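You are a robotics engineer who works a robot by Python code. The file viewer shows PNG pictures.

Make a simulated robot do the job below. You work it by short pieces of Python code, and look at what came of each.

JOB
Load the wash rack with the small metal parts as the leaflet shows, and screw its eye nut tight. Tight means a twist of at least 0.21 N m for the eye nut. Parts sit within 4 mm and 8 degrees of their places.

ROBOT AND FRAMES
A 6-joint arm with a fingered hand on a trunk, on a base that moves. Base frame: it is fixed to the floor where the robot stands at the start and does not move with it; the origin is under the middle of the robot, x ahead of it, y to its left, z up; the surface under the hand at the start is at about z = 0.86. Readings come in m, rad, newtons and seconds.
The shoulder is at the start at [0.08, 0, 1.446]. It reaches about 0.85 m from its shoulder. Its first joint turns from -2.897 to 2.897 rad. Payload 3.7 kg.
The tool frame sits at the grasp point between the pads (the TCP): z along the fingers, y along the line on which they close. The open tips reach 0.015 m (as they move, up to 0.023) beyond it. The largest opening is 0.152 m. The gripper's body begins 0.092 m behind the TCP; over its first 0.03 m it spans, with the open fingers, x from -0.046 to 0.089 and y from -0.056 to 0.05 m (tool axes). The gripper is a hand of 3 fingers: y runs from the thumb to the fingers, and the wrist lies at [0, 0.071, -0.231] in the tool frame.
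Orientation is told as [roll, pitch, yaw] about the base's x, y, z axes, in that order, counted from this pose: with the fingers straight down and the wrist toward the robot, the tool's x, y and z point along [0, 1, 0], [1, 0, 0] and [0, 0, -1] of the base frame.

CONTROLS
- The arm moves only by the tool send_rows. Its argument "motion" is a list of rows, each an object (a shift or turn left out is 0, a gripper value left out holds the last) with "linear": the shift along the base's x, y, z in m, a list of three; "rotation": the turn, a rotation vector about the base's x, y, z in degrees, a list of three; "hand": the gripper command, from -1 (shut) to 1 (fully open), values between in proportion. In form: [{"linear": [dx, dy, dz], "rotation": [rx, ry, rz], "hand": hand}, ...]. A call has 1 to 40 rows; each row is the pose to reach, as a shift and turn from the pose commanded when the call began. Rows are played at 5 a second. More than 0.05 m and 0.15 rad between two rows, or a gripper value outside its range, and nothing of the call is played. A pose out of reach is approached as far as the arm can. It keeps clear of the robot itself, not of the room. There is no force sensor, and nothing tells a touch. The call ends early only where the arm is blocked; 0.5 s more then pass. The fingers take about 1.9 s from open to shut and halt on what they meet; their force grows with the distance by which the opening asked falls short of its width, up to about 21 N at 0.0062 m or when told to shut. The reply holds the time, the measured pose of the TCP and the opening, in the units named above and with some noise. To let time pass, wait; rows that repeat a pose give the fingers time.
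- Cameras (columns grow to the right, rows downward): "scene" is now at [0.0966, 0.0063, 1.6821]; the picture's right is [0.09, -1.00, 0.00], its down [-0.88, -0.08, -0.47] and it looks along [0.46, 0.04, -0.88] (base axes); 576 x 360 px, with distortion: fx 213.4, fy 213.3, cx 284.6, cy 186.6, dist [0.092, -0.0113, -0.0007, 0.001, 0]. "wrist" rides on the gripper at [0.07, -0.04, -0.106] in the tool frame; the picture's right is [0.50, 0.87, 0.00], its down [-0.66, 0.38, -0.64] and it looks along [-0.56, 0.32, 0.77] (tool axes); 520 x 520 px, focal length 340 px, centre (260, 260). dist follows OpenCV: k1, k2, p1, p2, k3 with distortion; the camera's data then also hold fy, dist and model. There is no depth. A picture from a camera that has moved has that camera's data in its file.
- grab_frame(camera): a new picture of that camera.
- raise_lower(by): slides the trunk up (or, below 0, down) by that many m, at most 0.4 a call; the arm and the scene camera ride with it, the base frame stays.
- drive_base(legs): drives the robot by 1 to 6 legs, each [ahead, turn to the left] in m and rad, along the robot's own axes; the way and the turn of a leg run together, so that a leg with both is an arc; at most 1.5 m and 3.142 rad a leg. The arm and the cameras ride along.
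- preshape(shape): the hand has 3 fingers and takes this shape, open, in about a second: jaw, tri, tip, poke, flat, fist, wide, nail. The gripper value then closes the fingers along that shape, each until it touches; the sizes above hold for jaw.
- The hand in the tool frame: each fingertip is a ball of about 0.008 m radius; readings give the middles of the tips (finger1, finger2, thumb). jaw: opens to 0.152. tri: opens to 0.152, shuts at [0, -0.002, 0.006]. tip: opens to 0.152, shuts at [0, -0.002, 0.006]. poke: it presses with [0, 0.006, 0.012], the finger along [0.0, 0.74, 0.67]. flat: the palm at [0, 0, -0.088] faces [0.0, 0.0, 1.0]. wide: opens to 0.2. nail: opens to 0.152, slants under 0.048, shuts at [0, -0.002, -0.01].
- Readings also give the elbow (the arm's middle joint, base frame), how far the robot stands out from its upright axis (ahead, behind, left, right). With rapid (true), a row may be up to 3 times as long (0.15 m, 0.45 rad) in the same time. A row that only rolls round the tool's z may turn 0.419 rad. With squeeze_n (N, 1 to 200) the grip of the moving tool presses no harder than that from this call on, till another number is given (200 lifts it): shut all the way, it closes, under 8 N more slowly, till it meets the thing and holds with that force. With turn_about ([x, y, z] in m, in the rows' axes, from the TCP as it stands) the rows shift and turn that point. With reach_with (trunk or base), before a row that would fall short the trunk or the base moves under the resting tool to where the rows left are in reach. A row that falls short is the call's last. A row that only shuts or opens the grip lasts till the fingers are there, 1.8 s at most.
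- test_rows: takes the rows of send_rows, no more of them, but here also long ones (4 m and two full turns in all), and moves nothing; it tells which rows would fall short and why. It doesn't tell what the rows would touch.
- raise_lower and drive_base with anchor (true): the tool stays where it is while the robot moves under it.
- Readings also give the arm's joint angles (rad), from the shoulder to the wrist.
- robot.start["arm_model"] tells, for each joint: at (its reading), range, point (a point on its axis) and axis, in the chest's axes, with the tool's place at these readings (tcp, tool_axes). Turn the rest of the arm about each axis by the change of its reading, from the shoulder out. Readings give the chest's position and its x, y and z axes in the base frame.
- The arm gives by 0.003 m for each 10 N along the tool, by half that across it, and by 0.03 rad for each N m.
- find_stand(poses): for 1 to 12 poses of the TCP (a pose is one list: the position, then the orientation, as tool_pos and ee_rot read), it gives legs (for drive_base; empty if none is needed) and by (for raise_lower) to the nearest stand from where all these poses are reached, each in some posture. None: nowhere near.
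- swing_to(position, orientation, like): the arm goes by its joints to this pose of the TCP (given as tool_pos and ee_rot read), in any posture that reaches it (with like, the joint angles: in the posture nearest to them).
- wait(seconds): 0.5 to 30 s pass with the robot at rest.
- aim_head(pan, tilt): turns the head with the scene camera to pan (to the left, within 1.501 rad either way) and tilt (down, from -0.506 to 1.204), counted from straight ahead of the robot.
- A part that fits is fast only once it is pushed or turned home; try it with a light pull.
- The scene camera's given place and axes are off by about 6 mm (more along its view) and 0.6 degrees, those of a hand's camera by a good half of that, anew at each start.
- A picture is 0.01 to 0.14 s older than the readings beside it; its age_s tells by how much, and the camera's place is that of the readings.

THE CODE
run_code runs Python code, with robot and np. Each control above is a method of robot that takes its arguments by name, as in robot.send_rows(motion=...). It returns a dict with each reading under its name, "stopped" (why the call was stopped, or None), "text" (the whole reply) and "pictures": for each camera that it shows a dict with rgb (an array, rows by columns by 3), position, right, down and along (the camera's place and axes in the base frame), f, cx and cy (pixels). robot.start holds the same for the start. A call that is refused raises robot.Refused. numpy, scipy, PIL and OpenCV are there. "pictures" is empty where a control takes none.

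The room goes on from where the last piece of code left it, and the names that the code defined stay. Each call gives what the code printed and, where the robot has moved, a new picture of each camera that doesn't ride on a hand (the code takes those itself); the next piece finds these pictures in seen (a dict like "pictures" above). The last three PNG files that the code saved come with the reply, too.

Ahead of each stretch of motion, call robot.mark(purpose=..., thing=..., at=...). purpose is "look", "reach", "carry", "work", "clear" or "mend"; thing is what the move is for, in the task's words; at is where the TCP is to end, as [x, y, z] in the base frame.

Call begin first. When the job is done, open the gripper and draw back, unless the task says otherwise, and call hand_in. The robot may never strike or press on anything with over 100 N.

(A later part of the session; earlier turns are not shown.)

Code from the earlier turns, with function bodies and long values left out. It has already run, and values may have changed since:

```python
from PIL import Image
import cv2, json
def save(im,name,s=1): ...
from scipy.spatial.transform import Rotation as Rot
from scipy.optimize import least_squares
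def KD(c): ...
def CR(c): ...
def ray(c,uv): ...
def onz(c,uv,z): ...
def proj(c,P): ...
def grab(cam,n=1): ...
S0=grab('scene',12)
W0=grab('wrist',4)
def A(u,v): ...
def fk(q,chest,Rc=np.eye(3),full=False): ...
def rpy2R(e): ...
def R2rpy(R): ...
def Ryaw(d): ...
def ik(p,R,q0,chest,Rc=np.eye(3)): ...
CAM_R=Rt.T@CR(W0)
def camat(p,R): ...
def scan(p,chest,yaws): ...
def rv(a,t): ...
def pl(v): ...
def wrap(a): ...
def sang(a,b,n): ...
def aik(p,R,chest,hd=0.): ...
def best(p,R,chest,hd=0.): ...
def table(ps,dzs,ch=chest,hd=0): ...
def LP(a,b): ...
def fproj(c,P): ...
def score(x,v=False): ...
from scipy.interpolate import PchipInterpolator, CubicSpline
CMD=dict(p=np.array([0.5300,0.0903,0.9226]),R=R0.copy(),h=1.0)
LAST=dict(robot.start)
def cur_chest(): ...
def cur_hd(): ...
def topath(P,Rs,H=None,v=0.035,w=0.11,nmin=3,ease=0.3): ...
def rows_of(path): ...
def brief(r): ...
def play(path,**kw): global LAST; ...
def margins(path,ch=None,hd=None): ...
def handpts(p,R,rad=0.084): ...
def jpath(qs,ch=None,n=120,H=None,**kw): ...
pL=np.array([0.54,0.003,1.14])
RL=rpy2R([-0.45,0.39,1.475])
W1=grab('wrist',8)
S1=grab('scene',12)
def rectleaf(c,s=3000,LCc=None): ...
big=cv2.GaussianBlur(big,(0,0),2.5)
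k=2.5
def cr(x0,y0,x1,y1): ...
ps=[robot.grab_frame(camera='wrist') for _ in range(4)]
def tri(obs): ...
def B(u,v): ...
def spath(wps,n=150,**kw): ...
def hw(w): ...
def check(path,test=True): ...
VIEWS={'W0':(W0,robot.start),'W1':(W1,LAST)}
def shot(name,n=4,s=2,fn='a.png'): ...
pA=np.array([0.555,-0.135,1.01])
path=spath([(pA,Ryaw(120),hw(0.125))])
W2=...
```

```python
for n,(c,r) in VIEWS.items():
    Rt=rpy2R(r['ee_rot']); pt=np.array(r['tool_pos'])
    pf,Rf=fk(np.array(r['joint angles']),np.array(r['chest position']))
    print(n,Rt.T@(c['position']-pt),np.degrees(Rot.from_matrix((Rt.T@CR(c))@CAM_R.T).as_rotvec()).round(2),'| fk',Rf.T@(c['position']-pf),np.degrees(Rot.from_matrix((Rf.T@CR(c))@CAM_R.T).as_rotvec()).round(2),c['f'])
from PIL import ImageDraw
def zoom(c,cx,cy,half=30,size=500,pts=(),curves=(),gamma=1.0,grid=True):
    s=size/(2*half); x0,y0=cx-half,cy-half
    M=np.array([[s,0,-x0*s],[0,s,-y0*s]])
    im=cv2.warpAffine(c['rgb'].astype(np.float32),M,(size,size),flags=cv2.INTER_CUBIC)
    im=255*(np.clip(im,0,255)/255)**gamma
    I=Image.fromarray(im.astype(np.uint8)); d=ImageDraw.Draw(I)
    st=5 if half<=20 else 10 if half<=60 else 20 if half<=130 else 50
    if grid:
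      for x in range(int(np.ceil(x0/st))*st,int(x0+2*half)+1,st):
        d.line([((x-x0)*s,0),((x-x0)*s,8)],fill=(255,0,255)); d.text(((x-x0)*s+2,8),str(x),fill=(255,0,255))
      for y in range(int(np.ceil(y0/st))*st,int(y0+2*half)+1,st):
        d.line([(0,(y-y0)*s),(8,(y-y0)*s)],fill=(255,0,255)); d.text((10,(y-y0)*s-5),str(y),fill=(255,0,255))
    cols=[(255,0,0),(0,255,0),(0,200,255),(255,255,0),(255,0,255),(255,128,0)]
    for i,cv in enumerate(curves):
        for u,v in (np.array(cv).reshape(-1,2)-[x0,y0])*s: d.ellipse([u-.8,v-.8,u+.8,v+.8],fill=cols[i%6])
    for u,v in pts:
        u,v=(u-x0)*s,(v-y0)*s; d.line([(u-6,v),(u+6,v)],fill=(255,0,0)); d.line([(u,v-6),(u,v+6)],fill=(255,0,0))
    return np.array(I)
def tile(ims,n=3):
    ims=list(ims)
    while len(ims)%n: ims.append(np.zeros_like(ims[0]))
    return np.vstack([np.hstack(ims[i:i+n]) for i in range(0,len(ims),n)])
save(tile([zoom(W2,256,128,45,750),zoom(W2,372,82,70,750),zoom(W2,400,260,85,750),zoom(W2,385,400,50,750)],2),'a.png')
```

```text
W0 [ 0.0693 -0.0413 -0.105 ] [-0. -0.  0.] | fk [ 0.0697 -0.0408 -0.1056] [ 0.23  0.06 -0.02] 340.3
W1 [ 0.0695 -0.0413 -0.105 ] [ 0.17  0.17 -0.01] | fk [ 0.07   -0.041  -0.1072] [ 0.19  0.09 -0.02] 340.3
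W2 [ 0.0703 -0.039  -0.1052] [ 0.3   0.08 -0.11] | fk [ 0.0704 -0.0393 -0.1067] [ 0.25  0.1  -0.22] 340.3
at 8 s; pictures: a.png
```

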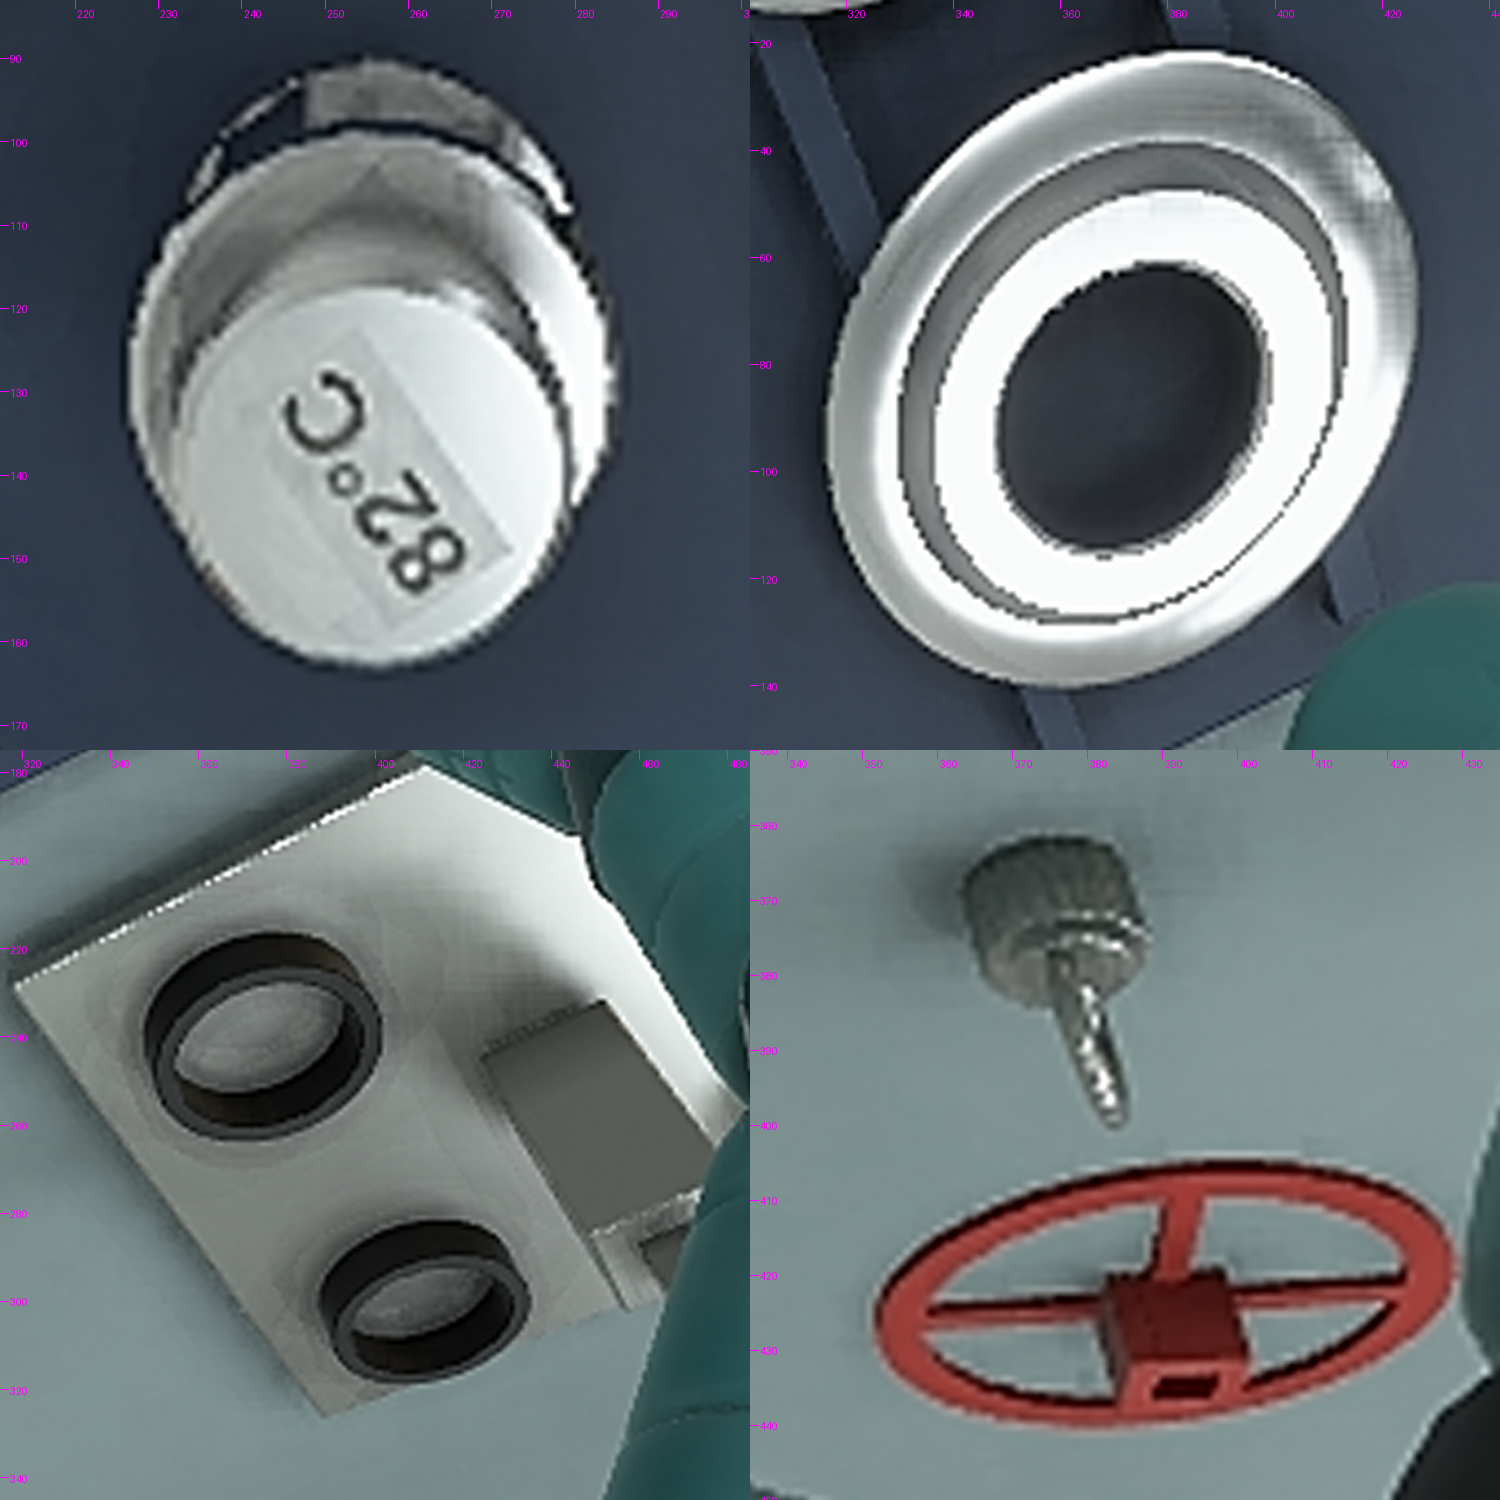

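```python
c30,s30=np.cos(np.radians(30)),0.5; t40=np.radians(40)
al=np.array([-c30*np.sin(t40),s30*np.sin(t40),np.cos(t40)]); ri=np.array([s30,c30,0]); CAM_R=np.array([ri,np.cross(al,ri),al]).T
CAM_p=np.array([0.07,-0.04,-0.106])
def toolof(c):
    M=CR(c); u,_,vt=np.linalg.svd(M); R=u@vt@CAM_R.T; return c['position']-R@CAM_p,R
for n,(c,r) in VIEWS.items():
    p,R=toolof(c); print(n,p,np.degrees(R2rpy(R)).round(2),r['tool_pos'],np.degrees(r['ee_rot']).round(2))
print(pL,np.degrees(R2rpy(RL)),pA)
save(tile([zoom(W0,334,110,14,400),zoom(W0,212,324,14,400),zoom(W0,143,183,14,400),zoom(W0,95,163,14,400),
 zoom(W0,108,244,14,400),zoom(W0,101,284,14,400),zoom(W0,341,363,14,400),zoom(W0,397,476,14,400),
 zoom(W1,390,24,14,400),zoom(W1,325,47,14,400),zoom(W1,327,127,14,400),zoom(W1,236,14,14,400),
 zoom(W2,318,229,14,400),zoom(W2,389,326,14,400),zoom(W2,245,219,14,400),zoom(W2,221,285,14,400)],4),'a.png')
```

```text
W0 [0.5291 0.0896 0.9221] [-0.08  0.   -0.06] [0.5301, 0.0906, 0.9228] [0.06 0.23 0.06]
W1 [0.5395 0.0019 1.1417] [-25.95  22.13  84.55] [0.5388, 0.0035, 1.1418] [-25.95  22.23  84.63]
W2 [ 0.5536 -0.1357  1.0089] [ -0.12   0.01 119.85] [0.5542, -0.1363, 1.0097] [ -0.06  -0.06 119.86]
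[0.54  0.003 1.14 ] [-25.7831  22.3454  84.5113] [ 0.555 -0.135  1.01 ]
at 8 s; pictures: a.png
```

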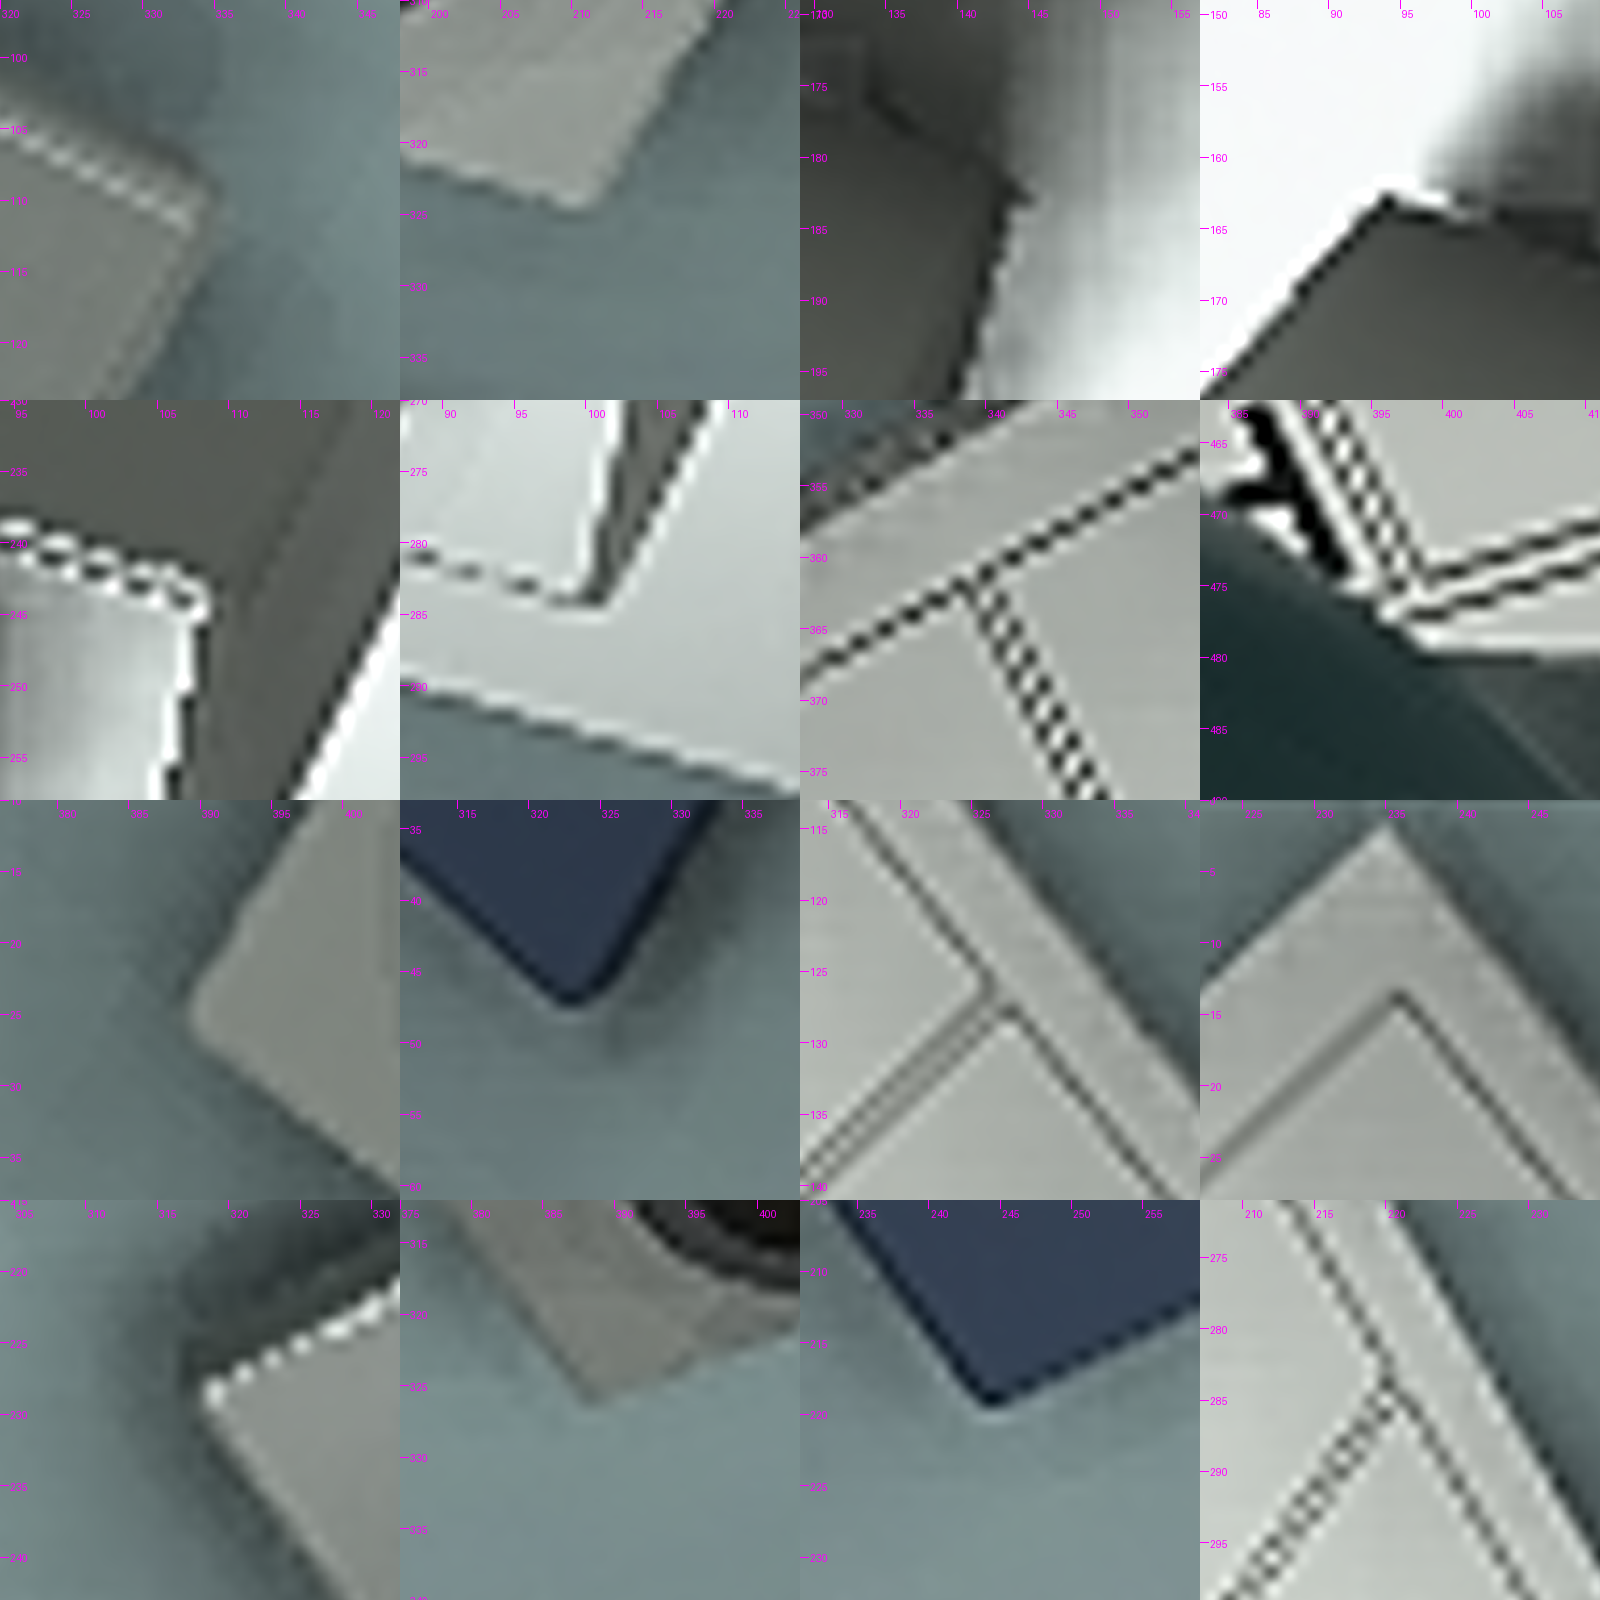

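```python
from scipy import ndimage as ndi
PAR=dict(cx=0.,cy=0.,cz=0.,crx=0.,cry=0.,crz=0.,cf=340.3,
  rx=0.466,ry=0.044,ra=np.radians(5.3),pz=0.863,ph=0.085,so=0.047,Ro=0.0225,Ri=0.018,rh=0.013,b1=0.013,z1=0.915,b2=0.007,z2=0.99)
PRIOR=dict(cx=(0,.003),cy=(0,.003),cz=(0,.003),crx=(0,.006),cry=(0,.006),crz=(0,.006),cf=(340.3,0.3))
def V(n): return VIEWS[n][0]
def tl(n):
    c=V(n)
    if 'tp' not in c: c['tp'],c['tR']=toolof(c)
    return c['tp'],c['tR']
def cam(n,P=None):
    P=PAR if P is None else P
    p,R=tl(n); return p+R@(CAM_p+[P['cx'],P['cy'],P['cz']]), R@Rot.from_rotvec([P['crx'],P['cry'],P['crz']]).as_matrix()@CAM_R
def pj(n,X,P=None):
    P=PAR if P is None else P
    o,M=cam(n,P); Q=(np.asarray(X,float)-o)@M
    return Q[...,:2]/np.maximum(Q[...,2:],1e-3)*P['cf']+259.5
def rayw(n,uv):
    o,M=cam(n); d=M@np.r_[(np.array(uv,float)-259.5)/PAR['cf'],1]; return o,d/np.linalg.norm(d)
def wz(n,uv,z):
    o,d=rayw(n,uv); return o+d*(z-o[2])/d[2]
def triw(obs):
    A_=np.zeros((3,3)); b=np.zeros(3); L=[]
    for n,uv in obs:
        o,d=rayw(n,uv); M=np.eye(3)-np.outer(d,d); A_+=M; b+=M@o; L.append((M,o))
    x=np.linalg.solve(A_,b); return x,[float(round(np.linalg.norm(M@(x-o))*1e3,1)) for M,o in L]
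basemask=np.zeros((520,520),np.uint8)
for poly in ([(0,215),(45,240),(60,275),(88,320),(118,430),(128,480),(0,520)],[(520,215),(470,245),(448,330),(427,430),(410,480),(520,520)],[(0,520),(125,475),(180,449),(238,432),(289,432),(360,457),(410,477),(520,520)]):
    cv2.fillPoly(basemask,[np.array(poly)],1)
def handmask(n):
    c=V(n)
    if 'hm' not in c:
        im=ndi.gaussian_filter(c['rgb'],(1,1,0)); r,g,b=im[...,0],im[...,1],im[...,2]
        teal=((g-r)>0.3*g)&((g-r)>10)&(np.abs(g-b)<0.17*g+3)
        teal=ndi.binary_opening(teal,iterations=2); teal=ndi.binary_closing(teal,iterations=6); teal=ndi.binary_fill_holes(teal)
        c['hm']=ndi.binary_dilation(teal|(basemask>0),iterations=3)
    return c['hm']
def circ(x,y,z,r,a):
    a=np.asarray(a); return np.stack([x+r*np.cos(a),y+r*np.sin(a),z+0*a],-1)
def seg(a,b,t): return np.asarray(a,float)+np.asarray(t)[:,None]*(np.asarray(b,float)-np.asarray(a,float))
def gray(n,ch=None):
    im=V(n)['rgb']; return im.mean(2) if ch is None else im@np.array(ch,float)
def extract(n,f,t,w=4,pol=0,ch=None,thr=4,occ=None,nomask=False,wt=1.):
    "edge points along the normals of the projected curve f(P,t); pol>0: brighter on the normal's side"
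    t=np.asarray(t,float); uv=pj(n,f(PAR,t)); T=pj(n,f(PAR,t+1e-4))-uv; T/=np.linalg.norm(T,axis=1,keepdims=True)+1e-12
    N=np.c_[-T[:,1],T[:,0]]
    s=np.arange(-w-1,w+1.01,0.25); g=gray(n,ch); pr=0
    for k in(-1,0,1):
        q=uv[:,None]+s[None,:,None]*N[:,None]+k*T[:,None]
        pr=pr+ndi.map_coordinates(g,[q[...,1],q[...,0]],order=1,mode='nearest')/3
    d=ndi.gaussian_filter1d(pr,2.0,axis=1,order=1)*4; d=np.abs(d) if pol==0 else d*pol
    d2=d[:,4:-4]; i=d2.argmax(1)+4; r=np.arange(len(t)); a,b,c=d[r,i-1],d[r,i],d[r,i+1]
    off=s[i]+0.25*np.clip(0.5*(a-c)/(a-2*b+c-1e-9),-1,1); e=uv+off[:,None]*N
    ok=(b>thr)&(b>=a)&(b>=c)&(e.min(1)>2)&(e.max(1)<517)&(uv.min(1)>2)&(uv.max(1)<517)
    ei=np.clip(e,0,519).astype(int)
    if not nomask: ok&=~handmask(n)[ei[:,1],ei[:,0]]
    if occ is not None: ok&=~occ(n,f(PAR,t))
    return dict(n=n,f=f,t=t[ok],e=e[ok],N=N[ok],wt=wt)
def point(n,f,uv,wt=1.5):
    return dict(n=n,f=lambda P,t:np.tile(f(P),(2,1)),t=np.zeros(2),e=np.tile(uv,(2,1)).astype(float),N=np.eye(2),wt=wt)
def resid(o,P): return ((pj(o['n'],o['f'](P,o['t']),P)-o['e'])*o['N']).sum(1)
def solve(obs,free,verbose=True,fs=0.5,prior=None):
    obs=[o for o in obs if len(o['t'])]; pri=dict(PRIOR,**(prior or {}))
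    x0=np.array([PAR[k] for k in free],float)
    def F_(x):
        P=dict(PAR); P.update(zip(free,x))
        r=np.concatenate([resid(o,P)*o['wt'] for o in obs]); r=np.sign(r)*fs*np.sqrt(np.log1p((r/fs)**2))
        return np.r_[r,[(P[k]-pri[k][0])/pri[k][1]*0.7 for k in free if k in pri],(x-x0)*1.0]
    s=least_squares(F_,x0,x_scale='jac',max_nfev=40); PAR.update(zip(free,map(float,s.x)))
    r=np.concatenate([resid(o,PAR) for o in obs])
    if verbose:
        sd=np.sqrt(np.diag(np.linalg.pinv(s.jac.T@s.jac)))*0.7
        print('n',len(r),'med|r|',np.median(np.abs(r)).round(2),'out',(np.abs(r)>1.5).mean().round(2),' '.join(f'{k}={PAR[k]:.4f}({e*1e3:.1f})' for k,e in zip(free,sd)))
    return r
def show(n,obs,cx=260,cy=260,half=260,size=1040,gamma=1.,extra=()):
    oo=[o for o in obs if o['n']==n and len(o['t'])]
    cv=[np.vstack([pj(n,o['f'](PAR,o['t'])) for o in oo]),np.vstack([o['e'] for o in oo])] if oo else []
    return zoom(V(n),cx,cy,half,size,curves=cv+list(extra),gamma=gamma)
def RK(P,u,v,z):
    c,s=np.cos(P['ra']),np.sin(P['ra']); return np.array([P['rx']+c*u-s*v,P['ry']+s*u+c*v,z])
SG=[(1,1),(-1,1),(-1,-1),(1,-1)]
def sock(i,P=None):
    P=PAR if P is None else P; return RK(P,SG[i][0]*P['so'],SG[i][1]*P['so'],P['pz'])
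def arc(n,xy,near,span=80,k=24):
    o=cam(n)[0]; a=np.arctan2(o[1]-xy[1],o[0]-xy[0])+(0 if near else np.pi)
    return a+np.radians(np.linspace(-span,span,k))
def occ_cyl(cyls):
    def occ(n,X):
        o=cam(n)[0]; bad=np.zeros(len(X),bool)
        for (x,y,r,za,zb) in cyls:
            for z in np.linspace(za,zb,14):
                t=(z-X[:,2])/(o[2]-X[:,2]+1e-9); q=X+t[:,None]*(o-X)
                bad|=(t>0.005)&(t<1)&(np.hypot(q[:,0]-x,q[:,1]-y)<r)
        return bad
    return occ
def rack_obs(n,w,rings=(0,1,2,3),cyls=(),inner=True,wt=1.):
    O=[]; post=[(PAR['rx'],PAR['ry'],0.02,PAR['pz'],PAR['z1']),(PAR['rx'],PAR['ry'],0.011,PAR['z1'],1.0)]+list(cyls); oc=occ_cyl(post)
    for i in rings:
        s=sock(i)
        for rk,top,near,pol in(('Ro',1,0,1),('Ro',0,1,1),('Ri',1,1,-1),('Ri',0,0,-1))[:4 if inner else 2]:
            f=lambda P,t,i=i,rk=rk,top=top:circ(*sock(i,P)[:2],P['pz']+top*P['rh'],P[rk],t)
            O.append(extract(n,f,arc(n,s,near,70 if rk=='Ro' else 50,16),w,pol,occ=oc,wt=wt))
    oc2=occ_cyl(post+[(*sock(i)[:2],0.026,PAR['pz'],PAR['pz']+0.016) for i in range(4)])
    for i in range(4):
        a,b=SG[i],SG[(i+1)%4]
        f=lambda P,t,a=a,b=b:seg(RK(P,a[0]*P['ph'],a[1]*P['ph'],P['pz']),RK(P,b[0]*P['ph'],b[1]*P['ph'],P['pz']),t)
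        O.append(extract(n,f,np.linspace(.03,.97,24),w,0,occ=oc2,thr=2.5,wt=wt*0.6))
    return O
print(triw([('W0',(211.2,325)),('W1',(388.8,26)),('W2',(318,228.6))]),triw([('W0',(334.3,111.3)),('W2',(388.6,326.7))]))
print(triw([('W0',(339.3,361.6)),('W1',(326.9,126.9)),('W2',(220.7,284.7))]),triw([('W1',(322.6,47.7)),('W2',(244.4,219.8))]))
for it,w in enumerate((9,6,3,2)):
    O=sum([rack_obs(n,w) for n in('W0','W1','W2')],[])
    solve(O,['rx','ry','ra','pz','ph','so','Ro','Ri','rh'],fs=2 if it<2 else .5)
save(tile([show('W0',O,size=780),show('W2',O,400,230,120,780)],2),'a.png')
```

```text
(array([ 0.557 , -0.0307,  0.8677]), [0.9, 2.1, 2.1]) (array([0.5413, 0.1352, 0.8675]), [0.8, 0.8])
(array([ 0.6678, -0.0191,  0.8699]), [1.6, 2.6, 1.4]) (array([ 0.607 , -0.0714,  0.8697]), [1.6, 1.6])
n 420 med|r| 0.58 out 0.26 rx=0.4671(0.1) ry=0.0450(0.1) ra=0.0900(0.7) pz=0.8674(0.1) ph=0.0830(0.1) so=0.0474(0.0) Ro=0.0219(0.1) Ri=0.0180(0.1) rh=0.0117(0.2)
n 421 med|r| 0.54 out 0.26 rx=0.4672(0.0) ry=0.0449(0.1) ra=0.0908(0.7) pz=0.8675(0.1) ph=0.0831(0.1) so=0.0474(0.0) Ro=0.0221(0.1) Ri=0.0180(0.1) rh=0.0115(0.2)
n 421 med|r| 0.45 out 0.25 rx=0.4672(0.1) ry=0.0450(0.1) ra=0.0899(0.8) pz=0.8674(0.1) ph=0.0832(0.1) so=0.0475(0.0) Ro=0.0220(0.1) Ri=0.0180(0.1) rh=0.0116(0.3)
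n 372 med|r| 0.35 out 0.13 rx=0.4671(0.1) ry=0.0451(0.1) ra=0.0897(0.8) pz=0.8674(0.1) ph=0.0832(0.1) so=0.0474(0.0) Ro=0.0220(0.1) Ri=0.0180(0.1) rh=0.0116(0.2)
at 8 s; pictures: a.png
```

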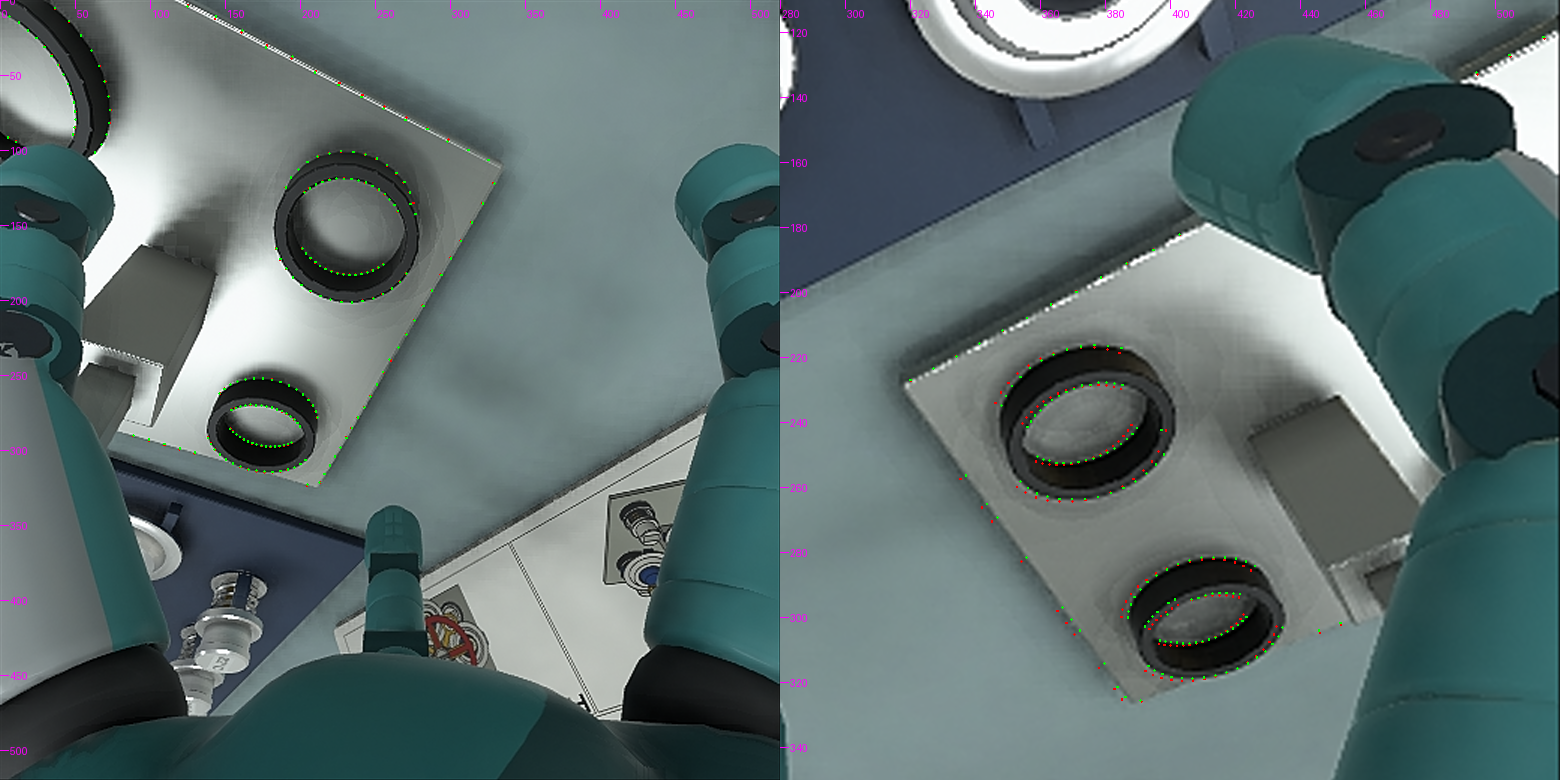

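```python
PAR.update(Lx=0.6678,Ly=-0.0191,Lz=0.8699,La=np.arctan2(0.169,0.985)*-1,Lt=np.radians(32.4))
def LF(P,u,v):
    a,t=P['La'],P['Lt']; e=np.array([np.sin(a),-np.cos(a),0]); up=np.array([np.cos(a)*np.sin(t),np.sin(a)*np.sin(t),np.cos(t)])
    return np.array([P['Lx'],P['Ly'],P['Lz']])+np.asarray(u)[...,None]*e+np.asarray(v)[...,None]*up
LS=1600.; LU,LV=np.meshgrid(np.arange(-0.28,0.16,1/LS),np.arange(0.29,-0.015,-1/LS))
def lrect(n):
    uv=pj(n,LF(PAR,LU,LV)).astype(np.float32)
    g=cv2.remap(gray(n).astype(np.float32),uv[...,0],uv[...,1],cv2.INTER_CUBIC)
    ok=cv2.remap((~handmask(n)).astype(np.uint8),uv[...,0],uv[...,1],cv2.INTER_NEAREST,borderValue=0)
    g=ndi.gaussian_filter(g,1.2); g=g-ndi.gaussian_filter(g,8)
    return g.astype(np.float32),ok
def leaf_pairs(n,ref='W1',sr=14,h=22):
    g0,k0=lrect(ref); g1,k1=lrect(n); out=[]
    cs=cv2.goodFeaturesToTrack(g0,150,0.03,24,blockSize=15,mask=ndi.binary_erosion((k0&k1)>0,iterations=h+4).astype(np.uint8))
    for x,y in ([] if cs is None else cs.reshape(-1,2).astype(int)):
        if min(x,y)<h+sr or y+h+sr>=g0.shape[0] or x+h+sr>=g0.shape[1] or LV[y,x]<0.012: continue
        m=cv2.matchTemplate(g1[y-h-sr:y+h+sr+1,x-h-sr:x+h+sr+1],g0[y-h:y+h+1,x-h:x+h+1],cv2.TM_CCOEFF_NORMED)
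        j,i=np.unravel_index(m.argmax(),m.shape)
        if m[j,i]<0.75 or min(i,j)==0 or max(i,j)==2*sr: continue
        dx=i-sr+0.5*(m[j,i-1]-m[j,i+1])/(m[j,i-1]-2*m[j,i]+m[j,i+1]); dy=j-sr+0.5*(m[j-1,i]-m[j+1,i])/(m[j-1,i]-2*m[j,i]+m[j+1,i])
        out.append((pj(ref,LF(PAR,LU[y,x],LV[y,x])),pj(n,LF(PAR,LU[y,x]+dx/LS,LV[y,x]-dy/LS))))
    if not out: return dict(n=n,t=[])
    a=np.array([o[0] for o in out]); b=np.array([o[1] for o in out])
    def f(P,t,a=a,ref=ref):
        o,M=cam(ref,P); d=np.c_[(a-259.5)/P['cf'],np.ones(len(a))]@M.T
        p0=LF(P,0.,0.); nn=np.cross(LF(P,1.,0.)-p0,LF(P,0.,1.)-p0)
        X=o+d*(((p0-o)@nn)/(d@nn))[:,None]; return np.repeat(X,2,0)
    return dict(n=n,f=f,t=np.zeros(2*len(a)),e=np.repeat(b,2,0),N=np.tile(np.eye(2),(len(a),1)),wt=1.5)
CAMF=['cx','cy','cz','crx','cry','crz']; RACKF=['rx','ry','ra','pz','ph','so','Ro','Ri','rh']
PAR.update(mx=0.607,my=-0.0714,mz=0.868)
PT=[point('W1',lambda P:np.array([P['mx'],P['my'],P['mz']]),(322.6,47.7)),point('W2',lambda P:np.array([P['mx'],P['my'],P['mz']]),(244.4,219.8))]
for it,w in enumerate((4,3,3,2)):
    LO=[leaf_pairs(n) for n in('W0','W2')]; print([len(o['t'])//2 for o in LO])
    O=sum([rack_obs(n,w) for n in('W0','W1','W2')],[])+LO+PT
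    solve(O,CAMF+RACKF+['Lx','La','Lt','mx','my','mz'],fs=2 if it<2 else .5)
for n in('W0','W1','W2'): print(n,np.median(np.abs(np.concatenate([resid(o,PAR) for o in O if o['n']==n and len(o['t'])]))))
save(np.vstack([np.clip(128+lrect(n)[0]*3,0,255) for n in('W0','W1','W2')]),'a.png',0.8)
```

```text
[2, 32]
n 492 med|r| 0.14 out 0.04 cx=0.0020(0.5) cy=-0.0033(0.3) cz=-0.0054(0.4) crx=-0.0064(0.8) cry=-0.0010(1.0) crz=0.0019(2.1) rx=0.4644(0.2) ry=0.0458(0.3) ra=0.0859(2.1) pz=0.8714(0.7) ph=0.0841(0.2) so=0.0479(0.1) Ro=0.0223(0.1) Ri=0.0182(0.1) rh=0.0116(0.2) Lx=0.6657(0.6) La=-0.1899(2.7) Lt=0.5223(4.1) mx=0.6075(0.5) my=-0.0710(0.4) mz=0.8692(1.2)
[3, 33]
n 499 med|r| 0.15 out 0.04 cx=0.0022(0.5) cy=-0.0033(0.3) cz=-0.0053(0.4) crx=-0.0063(0.8) cry=-0.0012(1.0) crz=0.0022(2.0) rx=0.4643(0.1) ry=0.0459(0.3) ra=0.0857(2.0) pz=0.8713(0.7) ph=0.0841(0.2) so=0.0480(0.1) Ro=0.0223(0.1) Ri=0.0182(0.1) rh=0.0115(0.2) Lx=0.6658(0.6) La=-0.1904(2.9) Lt=0.5215(3.5) mx=0.6075(0.5) my=-0.0710(0.4) mz=0.8691(1.1)
[3, 33]
n 499 med|r| 0.1 out 0.05 cx=0.0020(0.6) cy=-0.0030(0.3) cz=-0.0058(0.5) crx=-0.0047(1.0) cry=-0.0019(1.1) crz=0.0018(2.3) rx=0.4645(0.2) ry=0.0457(0.4) ra=0.0863(2.3) pz=0.8719(0.8) ph=0.0842(0.2) so=0.0480(0.1) Ro=0.0223(0.1) Ri=0.0182(0.1) rh=0.0117(0.2) Lx=0.6653(0.8) La=-0.1909(3.1) Lt=0.5211(3.7) mx=0.6076(0.5) my=-0.0711(0.4) mz=0.8699(1.3)
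[3, 35]
n 503 med|r| 0.09 out 0.02 cx=0.0020(0.6) cy=-0.0029(0.3) cz=-0.0057(0.4) crx=-0.0045(1.0) cry=-0.0019(1.1) crz=0.0019(2.3) rx=0.4645(0.2) ry=0.0457(0.4) ra=0.0862(2.3) pz=0.8718(0.8) ph=0.0842(0.2) so=0.0480(0.1) Ro=0.0223(0.1) Ri=0.0182(0.1) rh=0.0117(0.2) Lx=0.6653(0.8) La=-0.1910(3.0) Lt=0.5210(3.5) mx=0.6076(0.5) my=-0.0711(0.4) mz=0.8699(1.3)
W0 0.12893392683361493
W1 0.11363129660066582
W2 0.0663277707054582
at 8 s; pictures: a.png
```

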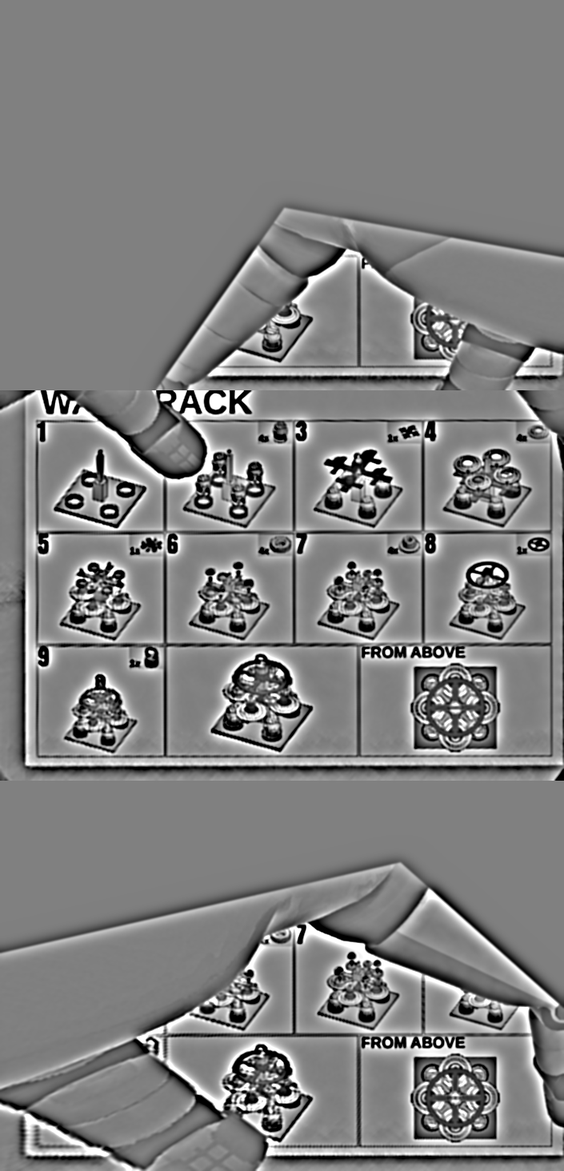

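```python
CAL=O
print(triw([('W0',(148.5,441)),('W2',(255.5,140))]),triw([('W0',(152.8,418.5)),('W2',(255.5,128))]),triw([('W0',(159.5,391)),('W2',(256,114))]))
x,_=triw([('W0',(148.5,441)),('W2',(255.5,140))])
PAR.update(v0x=x[0],v0y=x[1],vz1=x[2]-0.87,vr1=0.0135,vz2=0.031,vr2=0.0175,vz3=0.002,vr3=0.015,mz=0.87)
def valve_obs(n,key,w,zk='mz',parts=(0,1,2)):
    xy=(PAR[key+'x'],PAR[key+'y']); O=[]
    def C(rk,hk,dz=0): return lambda P,t:circ(P[key+'x'],P[key+'y'],P[zk]+P[hk]+dz,P[rk],t)
    if 0 in parts: O.append(extract(n,C('vr1','vz1'),arc(n,xy,0,85,24),w,-1))
    if 1 in parts:
        a=np.r_[arc(n,xy,1,105,40)]; O.append(extract(n,C('vr2','vz2'),a,w,-1))
    if 2 in parts: O.append(extract(n,C('vr3','vz3'),arc(n,xy,1,60,20),w,-1))
    return O
for w in(5,3,2):
    VO=valve_obs('W2','v0',w)+valve_obs('W0','v0',w)
    solve(VO,['v0x','v0y','vz1','vr1','vz2','vr2','vr3'],fs=1)
a=np.linspace(0,6.28,60)
def vcirc(n,key,zk='mz'): return [pj(n,circ(PAR[key+'x'],PAR[key+'y'],PAR[zk]+PAR[h],PAR[r],a)) for r,h in(('vr1','vz1'),('vr2','vz2'),('vr3','vz3'))]
save(tile([show('W2',VO,256,128,45,780,extra=vcirc('W2','v0')),show('W0',VO,152,415,45,780,extra=vcirc('W0','v0'))],2),'a.png')
```

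```text
(array([ 0.5541, -0.1419,  0.9155]), [0.4, 0.4]) (array([ 0.5537, -0.1426,  0.8968]), [0.2, 0.2]) (array([ 0.5536, -0.1431,  0.8709]), [0.7, 0.7])
n 167 med|r| 0.29 out 0.23 v0x=0.5538(0.1) v0y=-0.1421(0.1) vz1=0.0462(0.2) vr1=0.0142(0.1) vz2=0.0282(0.1) vr2=0.0186(0.1) vr3=0.0129(0.2)
n 163 med|r| 0.24 out 0.17 v0x=0.5538(0.1) v0y=-0.1420(0.1) vz1=0.0463(0.2) vr1=0.0141(0.1) vz2=0.0283(0.1) vr2=0.0187(0.1) vr3=0.0130(0.2)
n 146 med|r| 0.18 out 0.03 v0x=0.5538(0.1) v0y=-0.1421(0.1) vz1=0.0462(0.2) vr1=0.0142(0.1) vz2=0.0283(0.1) vr2=0.0187(0.1) vr3=0.0124(0.2)
at 8 s; pictures: a.png
```

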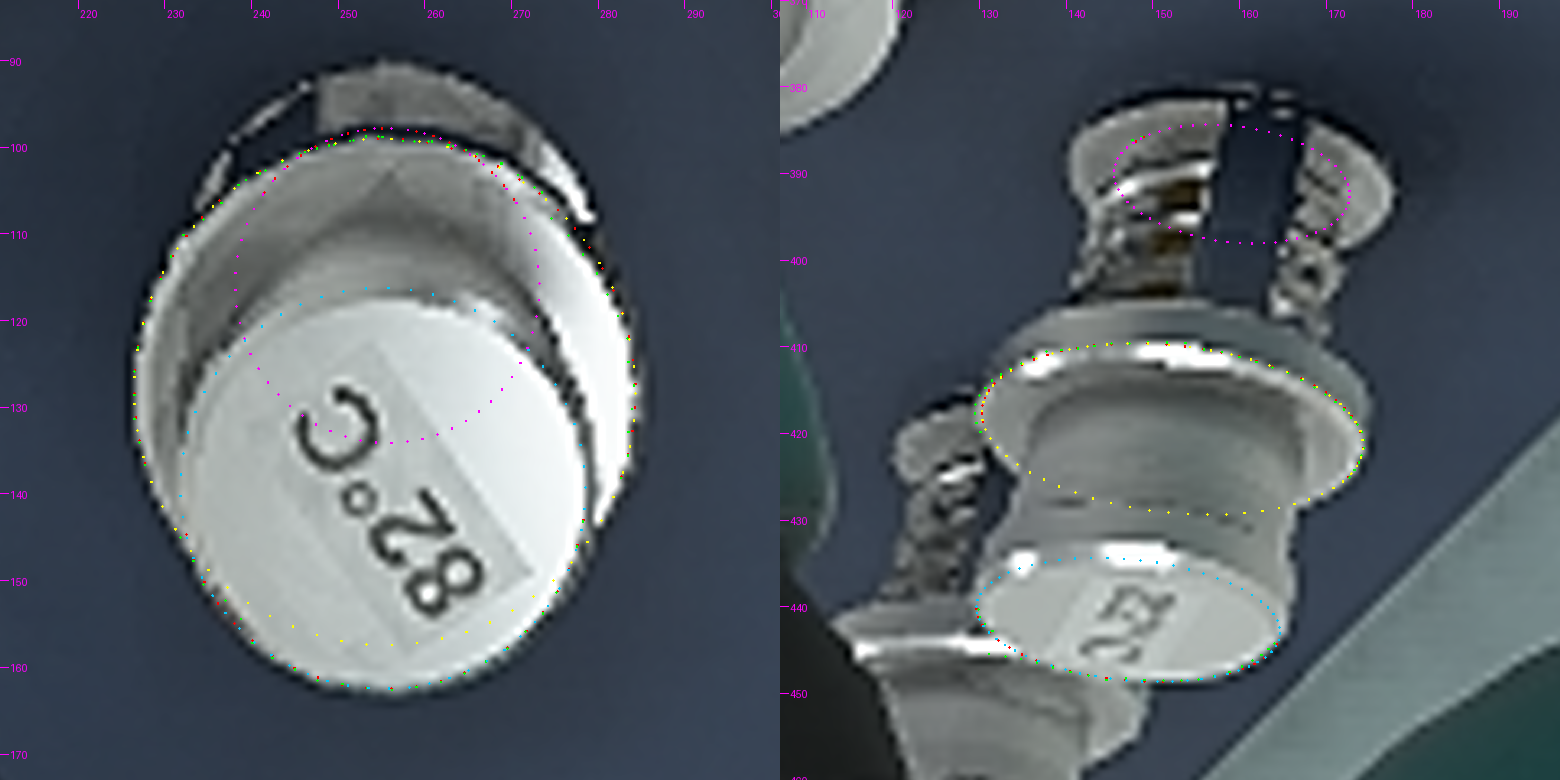

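```python
PAR['vr3']=0.017
HW=[(1,0.1518),(hw(0.125),0.1193)]
path=spath([(np.array([0.5545,-0.1415,0.945]),Ryaw(120),-0.3)],v=0.02)
if check(path,False)>0.03:
    r=play(path); print(r['fingertips']); HW.append((-0.3,r['gripper_width']))
    W3=shot('W3'); print(tl('W3')[0],np.degrees(R2rpy(tl('W3')[1])))
    S3=grab('scene',8); save(S3['rgb'][110:240,270:400],'b.png',8)
```

```text
rows 6 min margin 0.49 max dq 0.05
t=9.3 stop=None pos=[0.5521, -0.1413, 0.9451] rot=[0.1, 0.1, 119.8] w=0.0563 q=[0.18, 0.454, 0.0, 1.33, -0.532, -1.325, -2.262] chest=[0.001, -0.0007, 1.4454] err_mm [-2.4  0.2  0.1]
[[0.0309, 0.0182, 0.0061], [-0.0304, 0.0189, 0.0065], [0.0006, -0.038, 0.0057]]
[ 0.5526 -0.1422  0.946 ] [ -0.0761   0.01   119.8124]
at 9 s; pictures: scene, a.png, b.png
```

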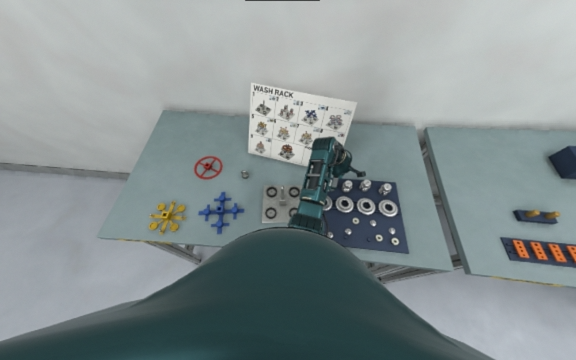

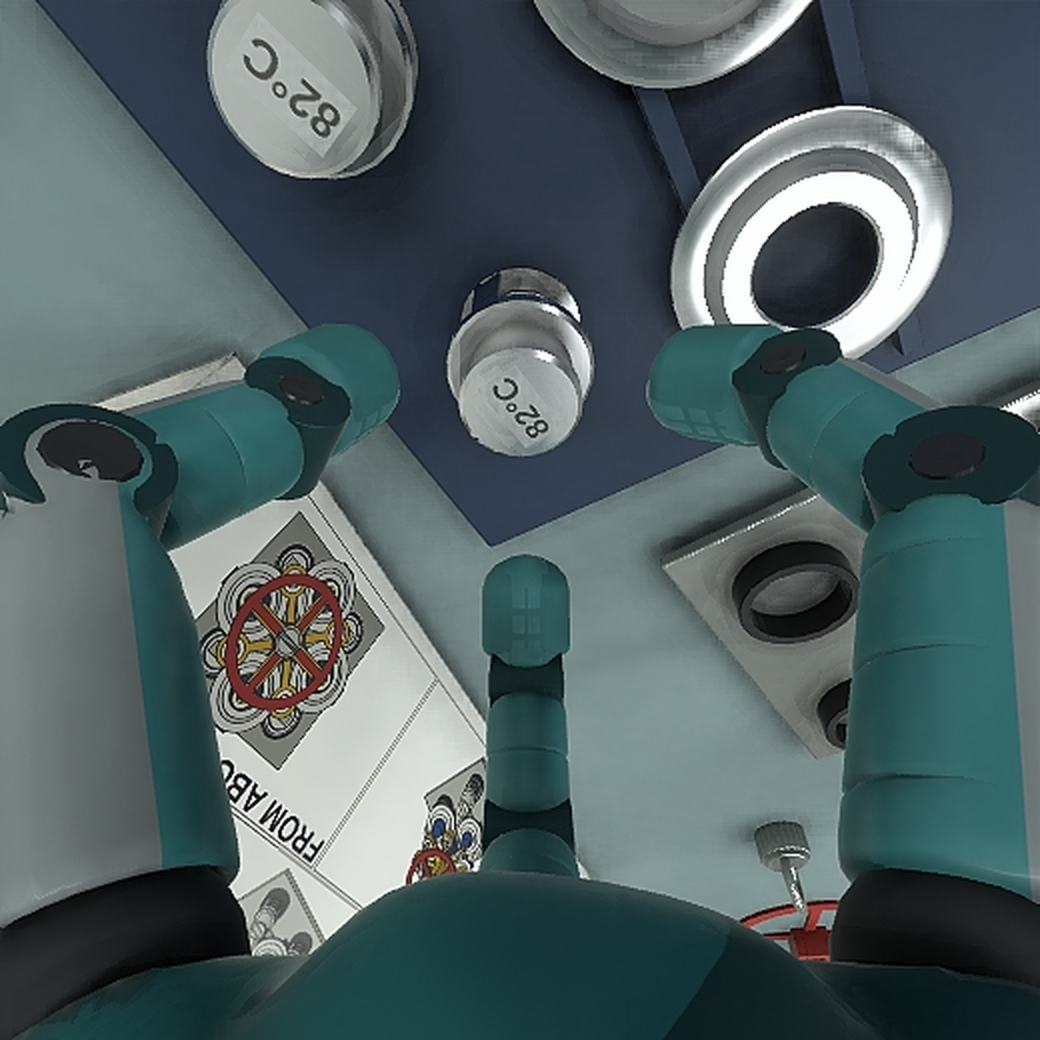

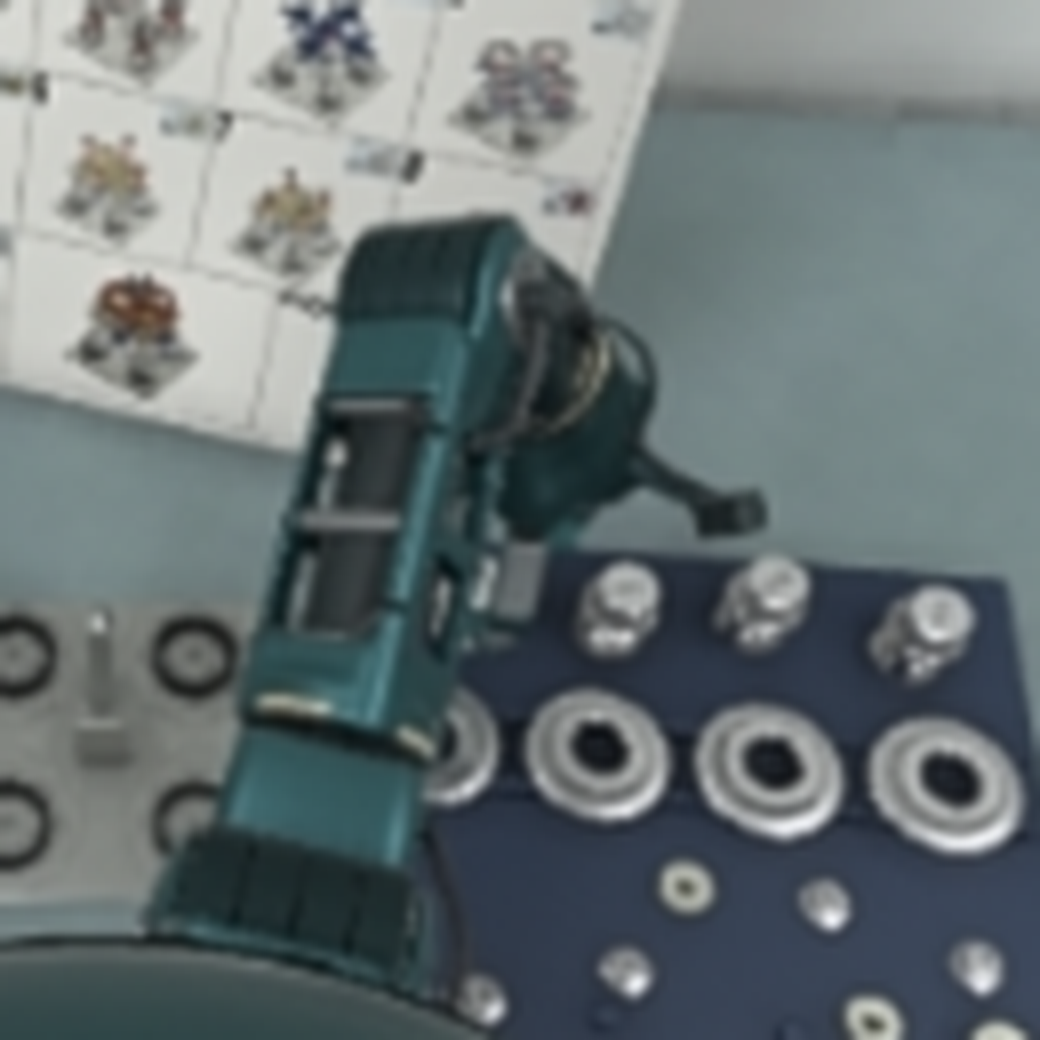

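```python
def fingerpt(n,uv,az,off):
    p,R=tl(n); o,d=rayw(n,uv); o=R.T@(o-p); d=R.T@d
    u=np.array([np.cos(np.radians(az)),np.sin(np.radians(az)),0]); nn=np.array([-u[1],u[0],0])
    if o@nn<0: nn=-nn
    t=(off-o@nn)/(d@nn); X=o+t*d; return np.array([X@u,X[2]])
for nm,uv in dict(distal=(392,180),knuckle=(474,227)).items(): print('W3 f1',nm,fingerpt('W3',uv,30,0.008))
for nm,uv in dict(distal=(150,195),knuckle=(45,225),knuckle_out=(0,228)).items(): print('W3 th',nm,fingerpt('W3',uv,-90,0.008))
print('W0',fingerpt('W0',(502,142),30,0.008),fingerpt('W0',(25,141),-90,0.008),fingerpt('W0',(5,224),-90,0.008))
PAR.update(v1x=wz('W3',(147,38),0.916)[0],v1y=wz('W3',(147,38),0.916)[1])
for w in(3,2):
    LO=[leaf_pairs(n) for n in('W0','W2','W3')]
    CAL=sum([rack_obs(n,w) for n in('W0','W1','W2','W3')],[])+LO+PT
    VO=valve_obs('W2','v0',w)+valve_obs('W3','v0',w)+valve_obs('W0','v0',w,parts=(0,1))+valve_obs('W3','v1',w,parts=(0,))+valve_obs('W2','v1',w,parts=(0,))
    solve(CAL+VO,CAMF+RACKF+['Lx','La','Lt','mx','my','v0x','v0y','v1x','v1y','vz1','vr1','vz2','vr2','vr3'])
def tips(n,r=None):
    r=VIEWS[n][1] if r is None else r; p,R=tl(n); return p+np.array(r['fingertips'])@R.T
def ballcurve(n,X,r=0.008):
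    o=cam(n)[0]; d=X-o; d/=np.linalg.norm(d); u=np.cross(d,[0,0,1]); u/=np.linalg.norm(u); v=np.cross(d,u); a=np.linspace(0,6.28,40)[:,None]
    return pj(n,X+r*(np.cos(a)*u+np.sin(a)*v))
save(show('W3',VO,260,220,140,1120,extra=vcirc('W3','v0')+[np.vstack([ballcurve('W3',X) for X in tips('W3')])]),'a.png')
```

```text
W3 f1 distal [ 0.0523 -0.0127]
W3 f1 knuckle [ 0.0618 -0.0457]
W3 th distal [ 0.0458 -0.0161]
W3 th knuckle [ 0.0637 -0.0457]
W3 th knuckle_out [ 0.0701 -0.0515]
W0 [ 0.0813 -0.0187] [ 0.0816 -0.0173] [ 0.07   -0.0499]
n 892 med|r| 0.15 out 0.04 cx=0.0020(0.3) cy=-0.0029(0.3) cz=-0.0057(0.3) crx=-0.0043(0.7) cry=-0.0013(0.6) crz=0.0023(1.4) rx=0.4645(0.1) ry=0.0457(0.2) ra=0.0857(1.5) pz=0.8717(0.4) ph=0.0842(0.1) so=0.0480(0.1) Ro=0.0223(0.1) Ri=0.0182(0.1) rh=0.0117(0.2) Lx=0.6655(0.4) La=-0.1913(2.2) Lt=0.5205(2.8) mx=0.6074(0.4) my=-0.0712(0.4) v0x=0.5537(0.2) v0y=-0.1422(0.1) v1x=0.5552(0.4) v1y=-0.2192(0.2) vz1=0.0460(0.4) vr1=0.0143(0.1) vz2=0.0280(0.4) vr2=0.0187(0.1) vr3=0.0171(0.2)
n 889 med|r| 0.14 out 0.02 cx=0.0020(0.3) cy=-0.0028(0.3) cz=-0.0058(0.3) crx=-0.0041(0.6) cry=-0.0013(0.7) crz=0.0023(1.4) rx=0.4645(0.1) ry=0.0457(0.2) ra=0.0858(1.5) pz=0.8717(0.4) ph=0.0842(0.1) so=0.0480(0.1) Ro=0.0223(0.1) Ri=0.0182(0.1) rh=0.0117(0.2) Lx=0.6654(0.4) La=-0.1914(2.2) Lt=0.5204(2.8) mx=0.6075(0.4) my=-0.0712(0.4) v0x=0.5538(0.2) v0y=-0.1422(0.1) v1x=0.5556(0.4) v1y=-0.2190(0.2) vz1=0.0460(0.4) vr1=0.0143(0.1) vz2=0.0280(0.4) vr2=0.0187(0.1) vr3=0.0171(0.2)
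at 9 s; pictures: a.png
```

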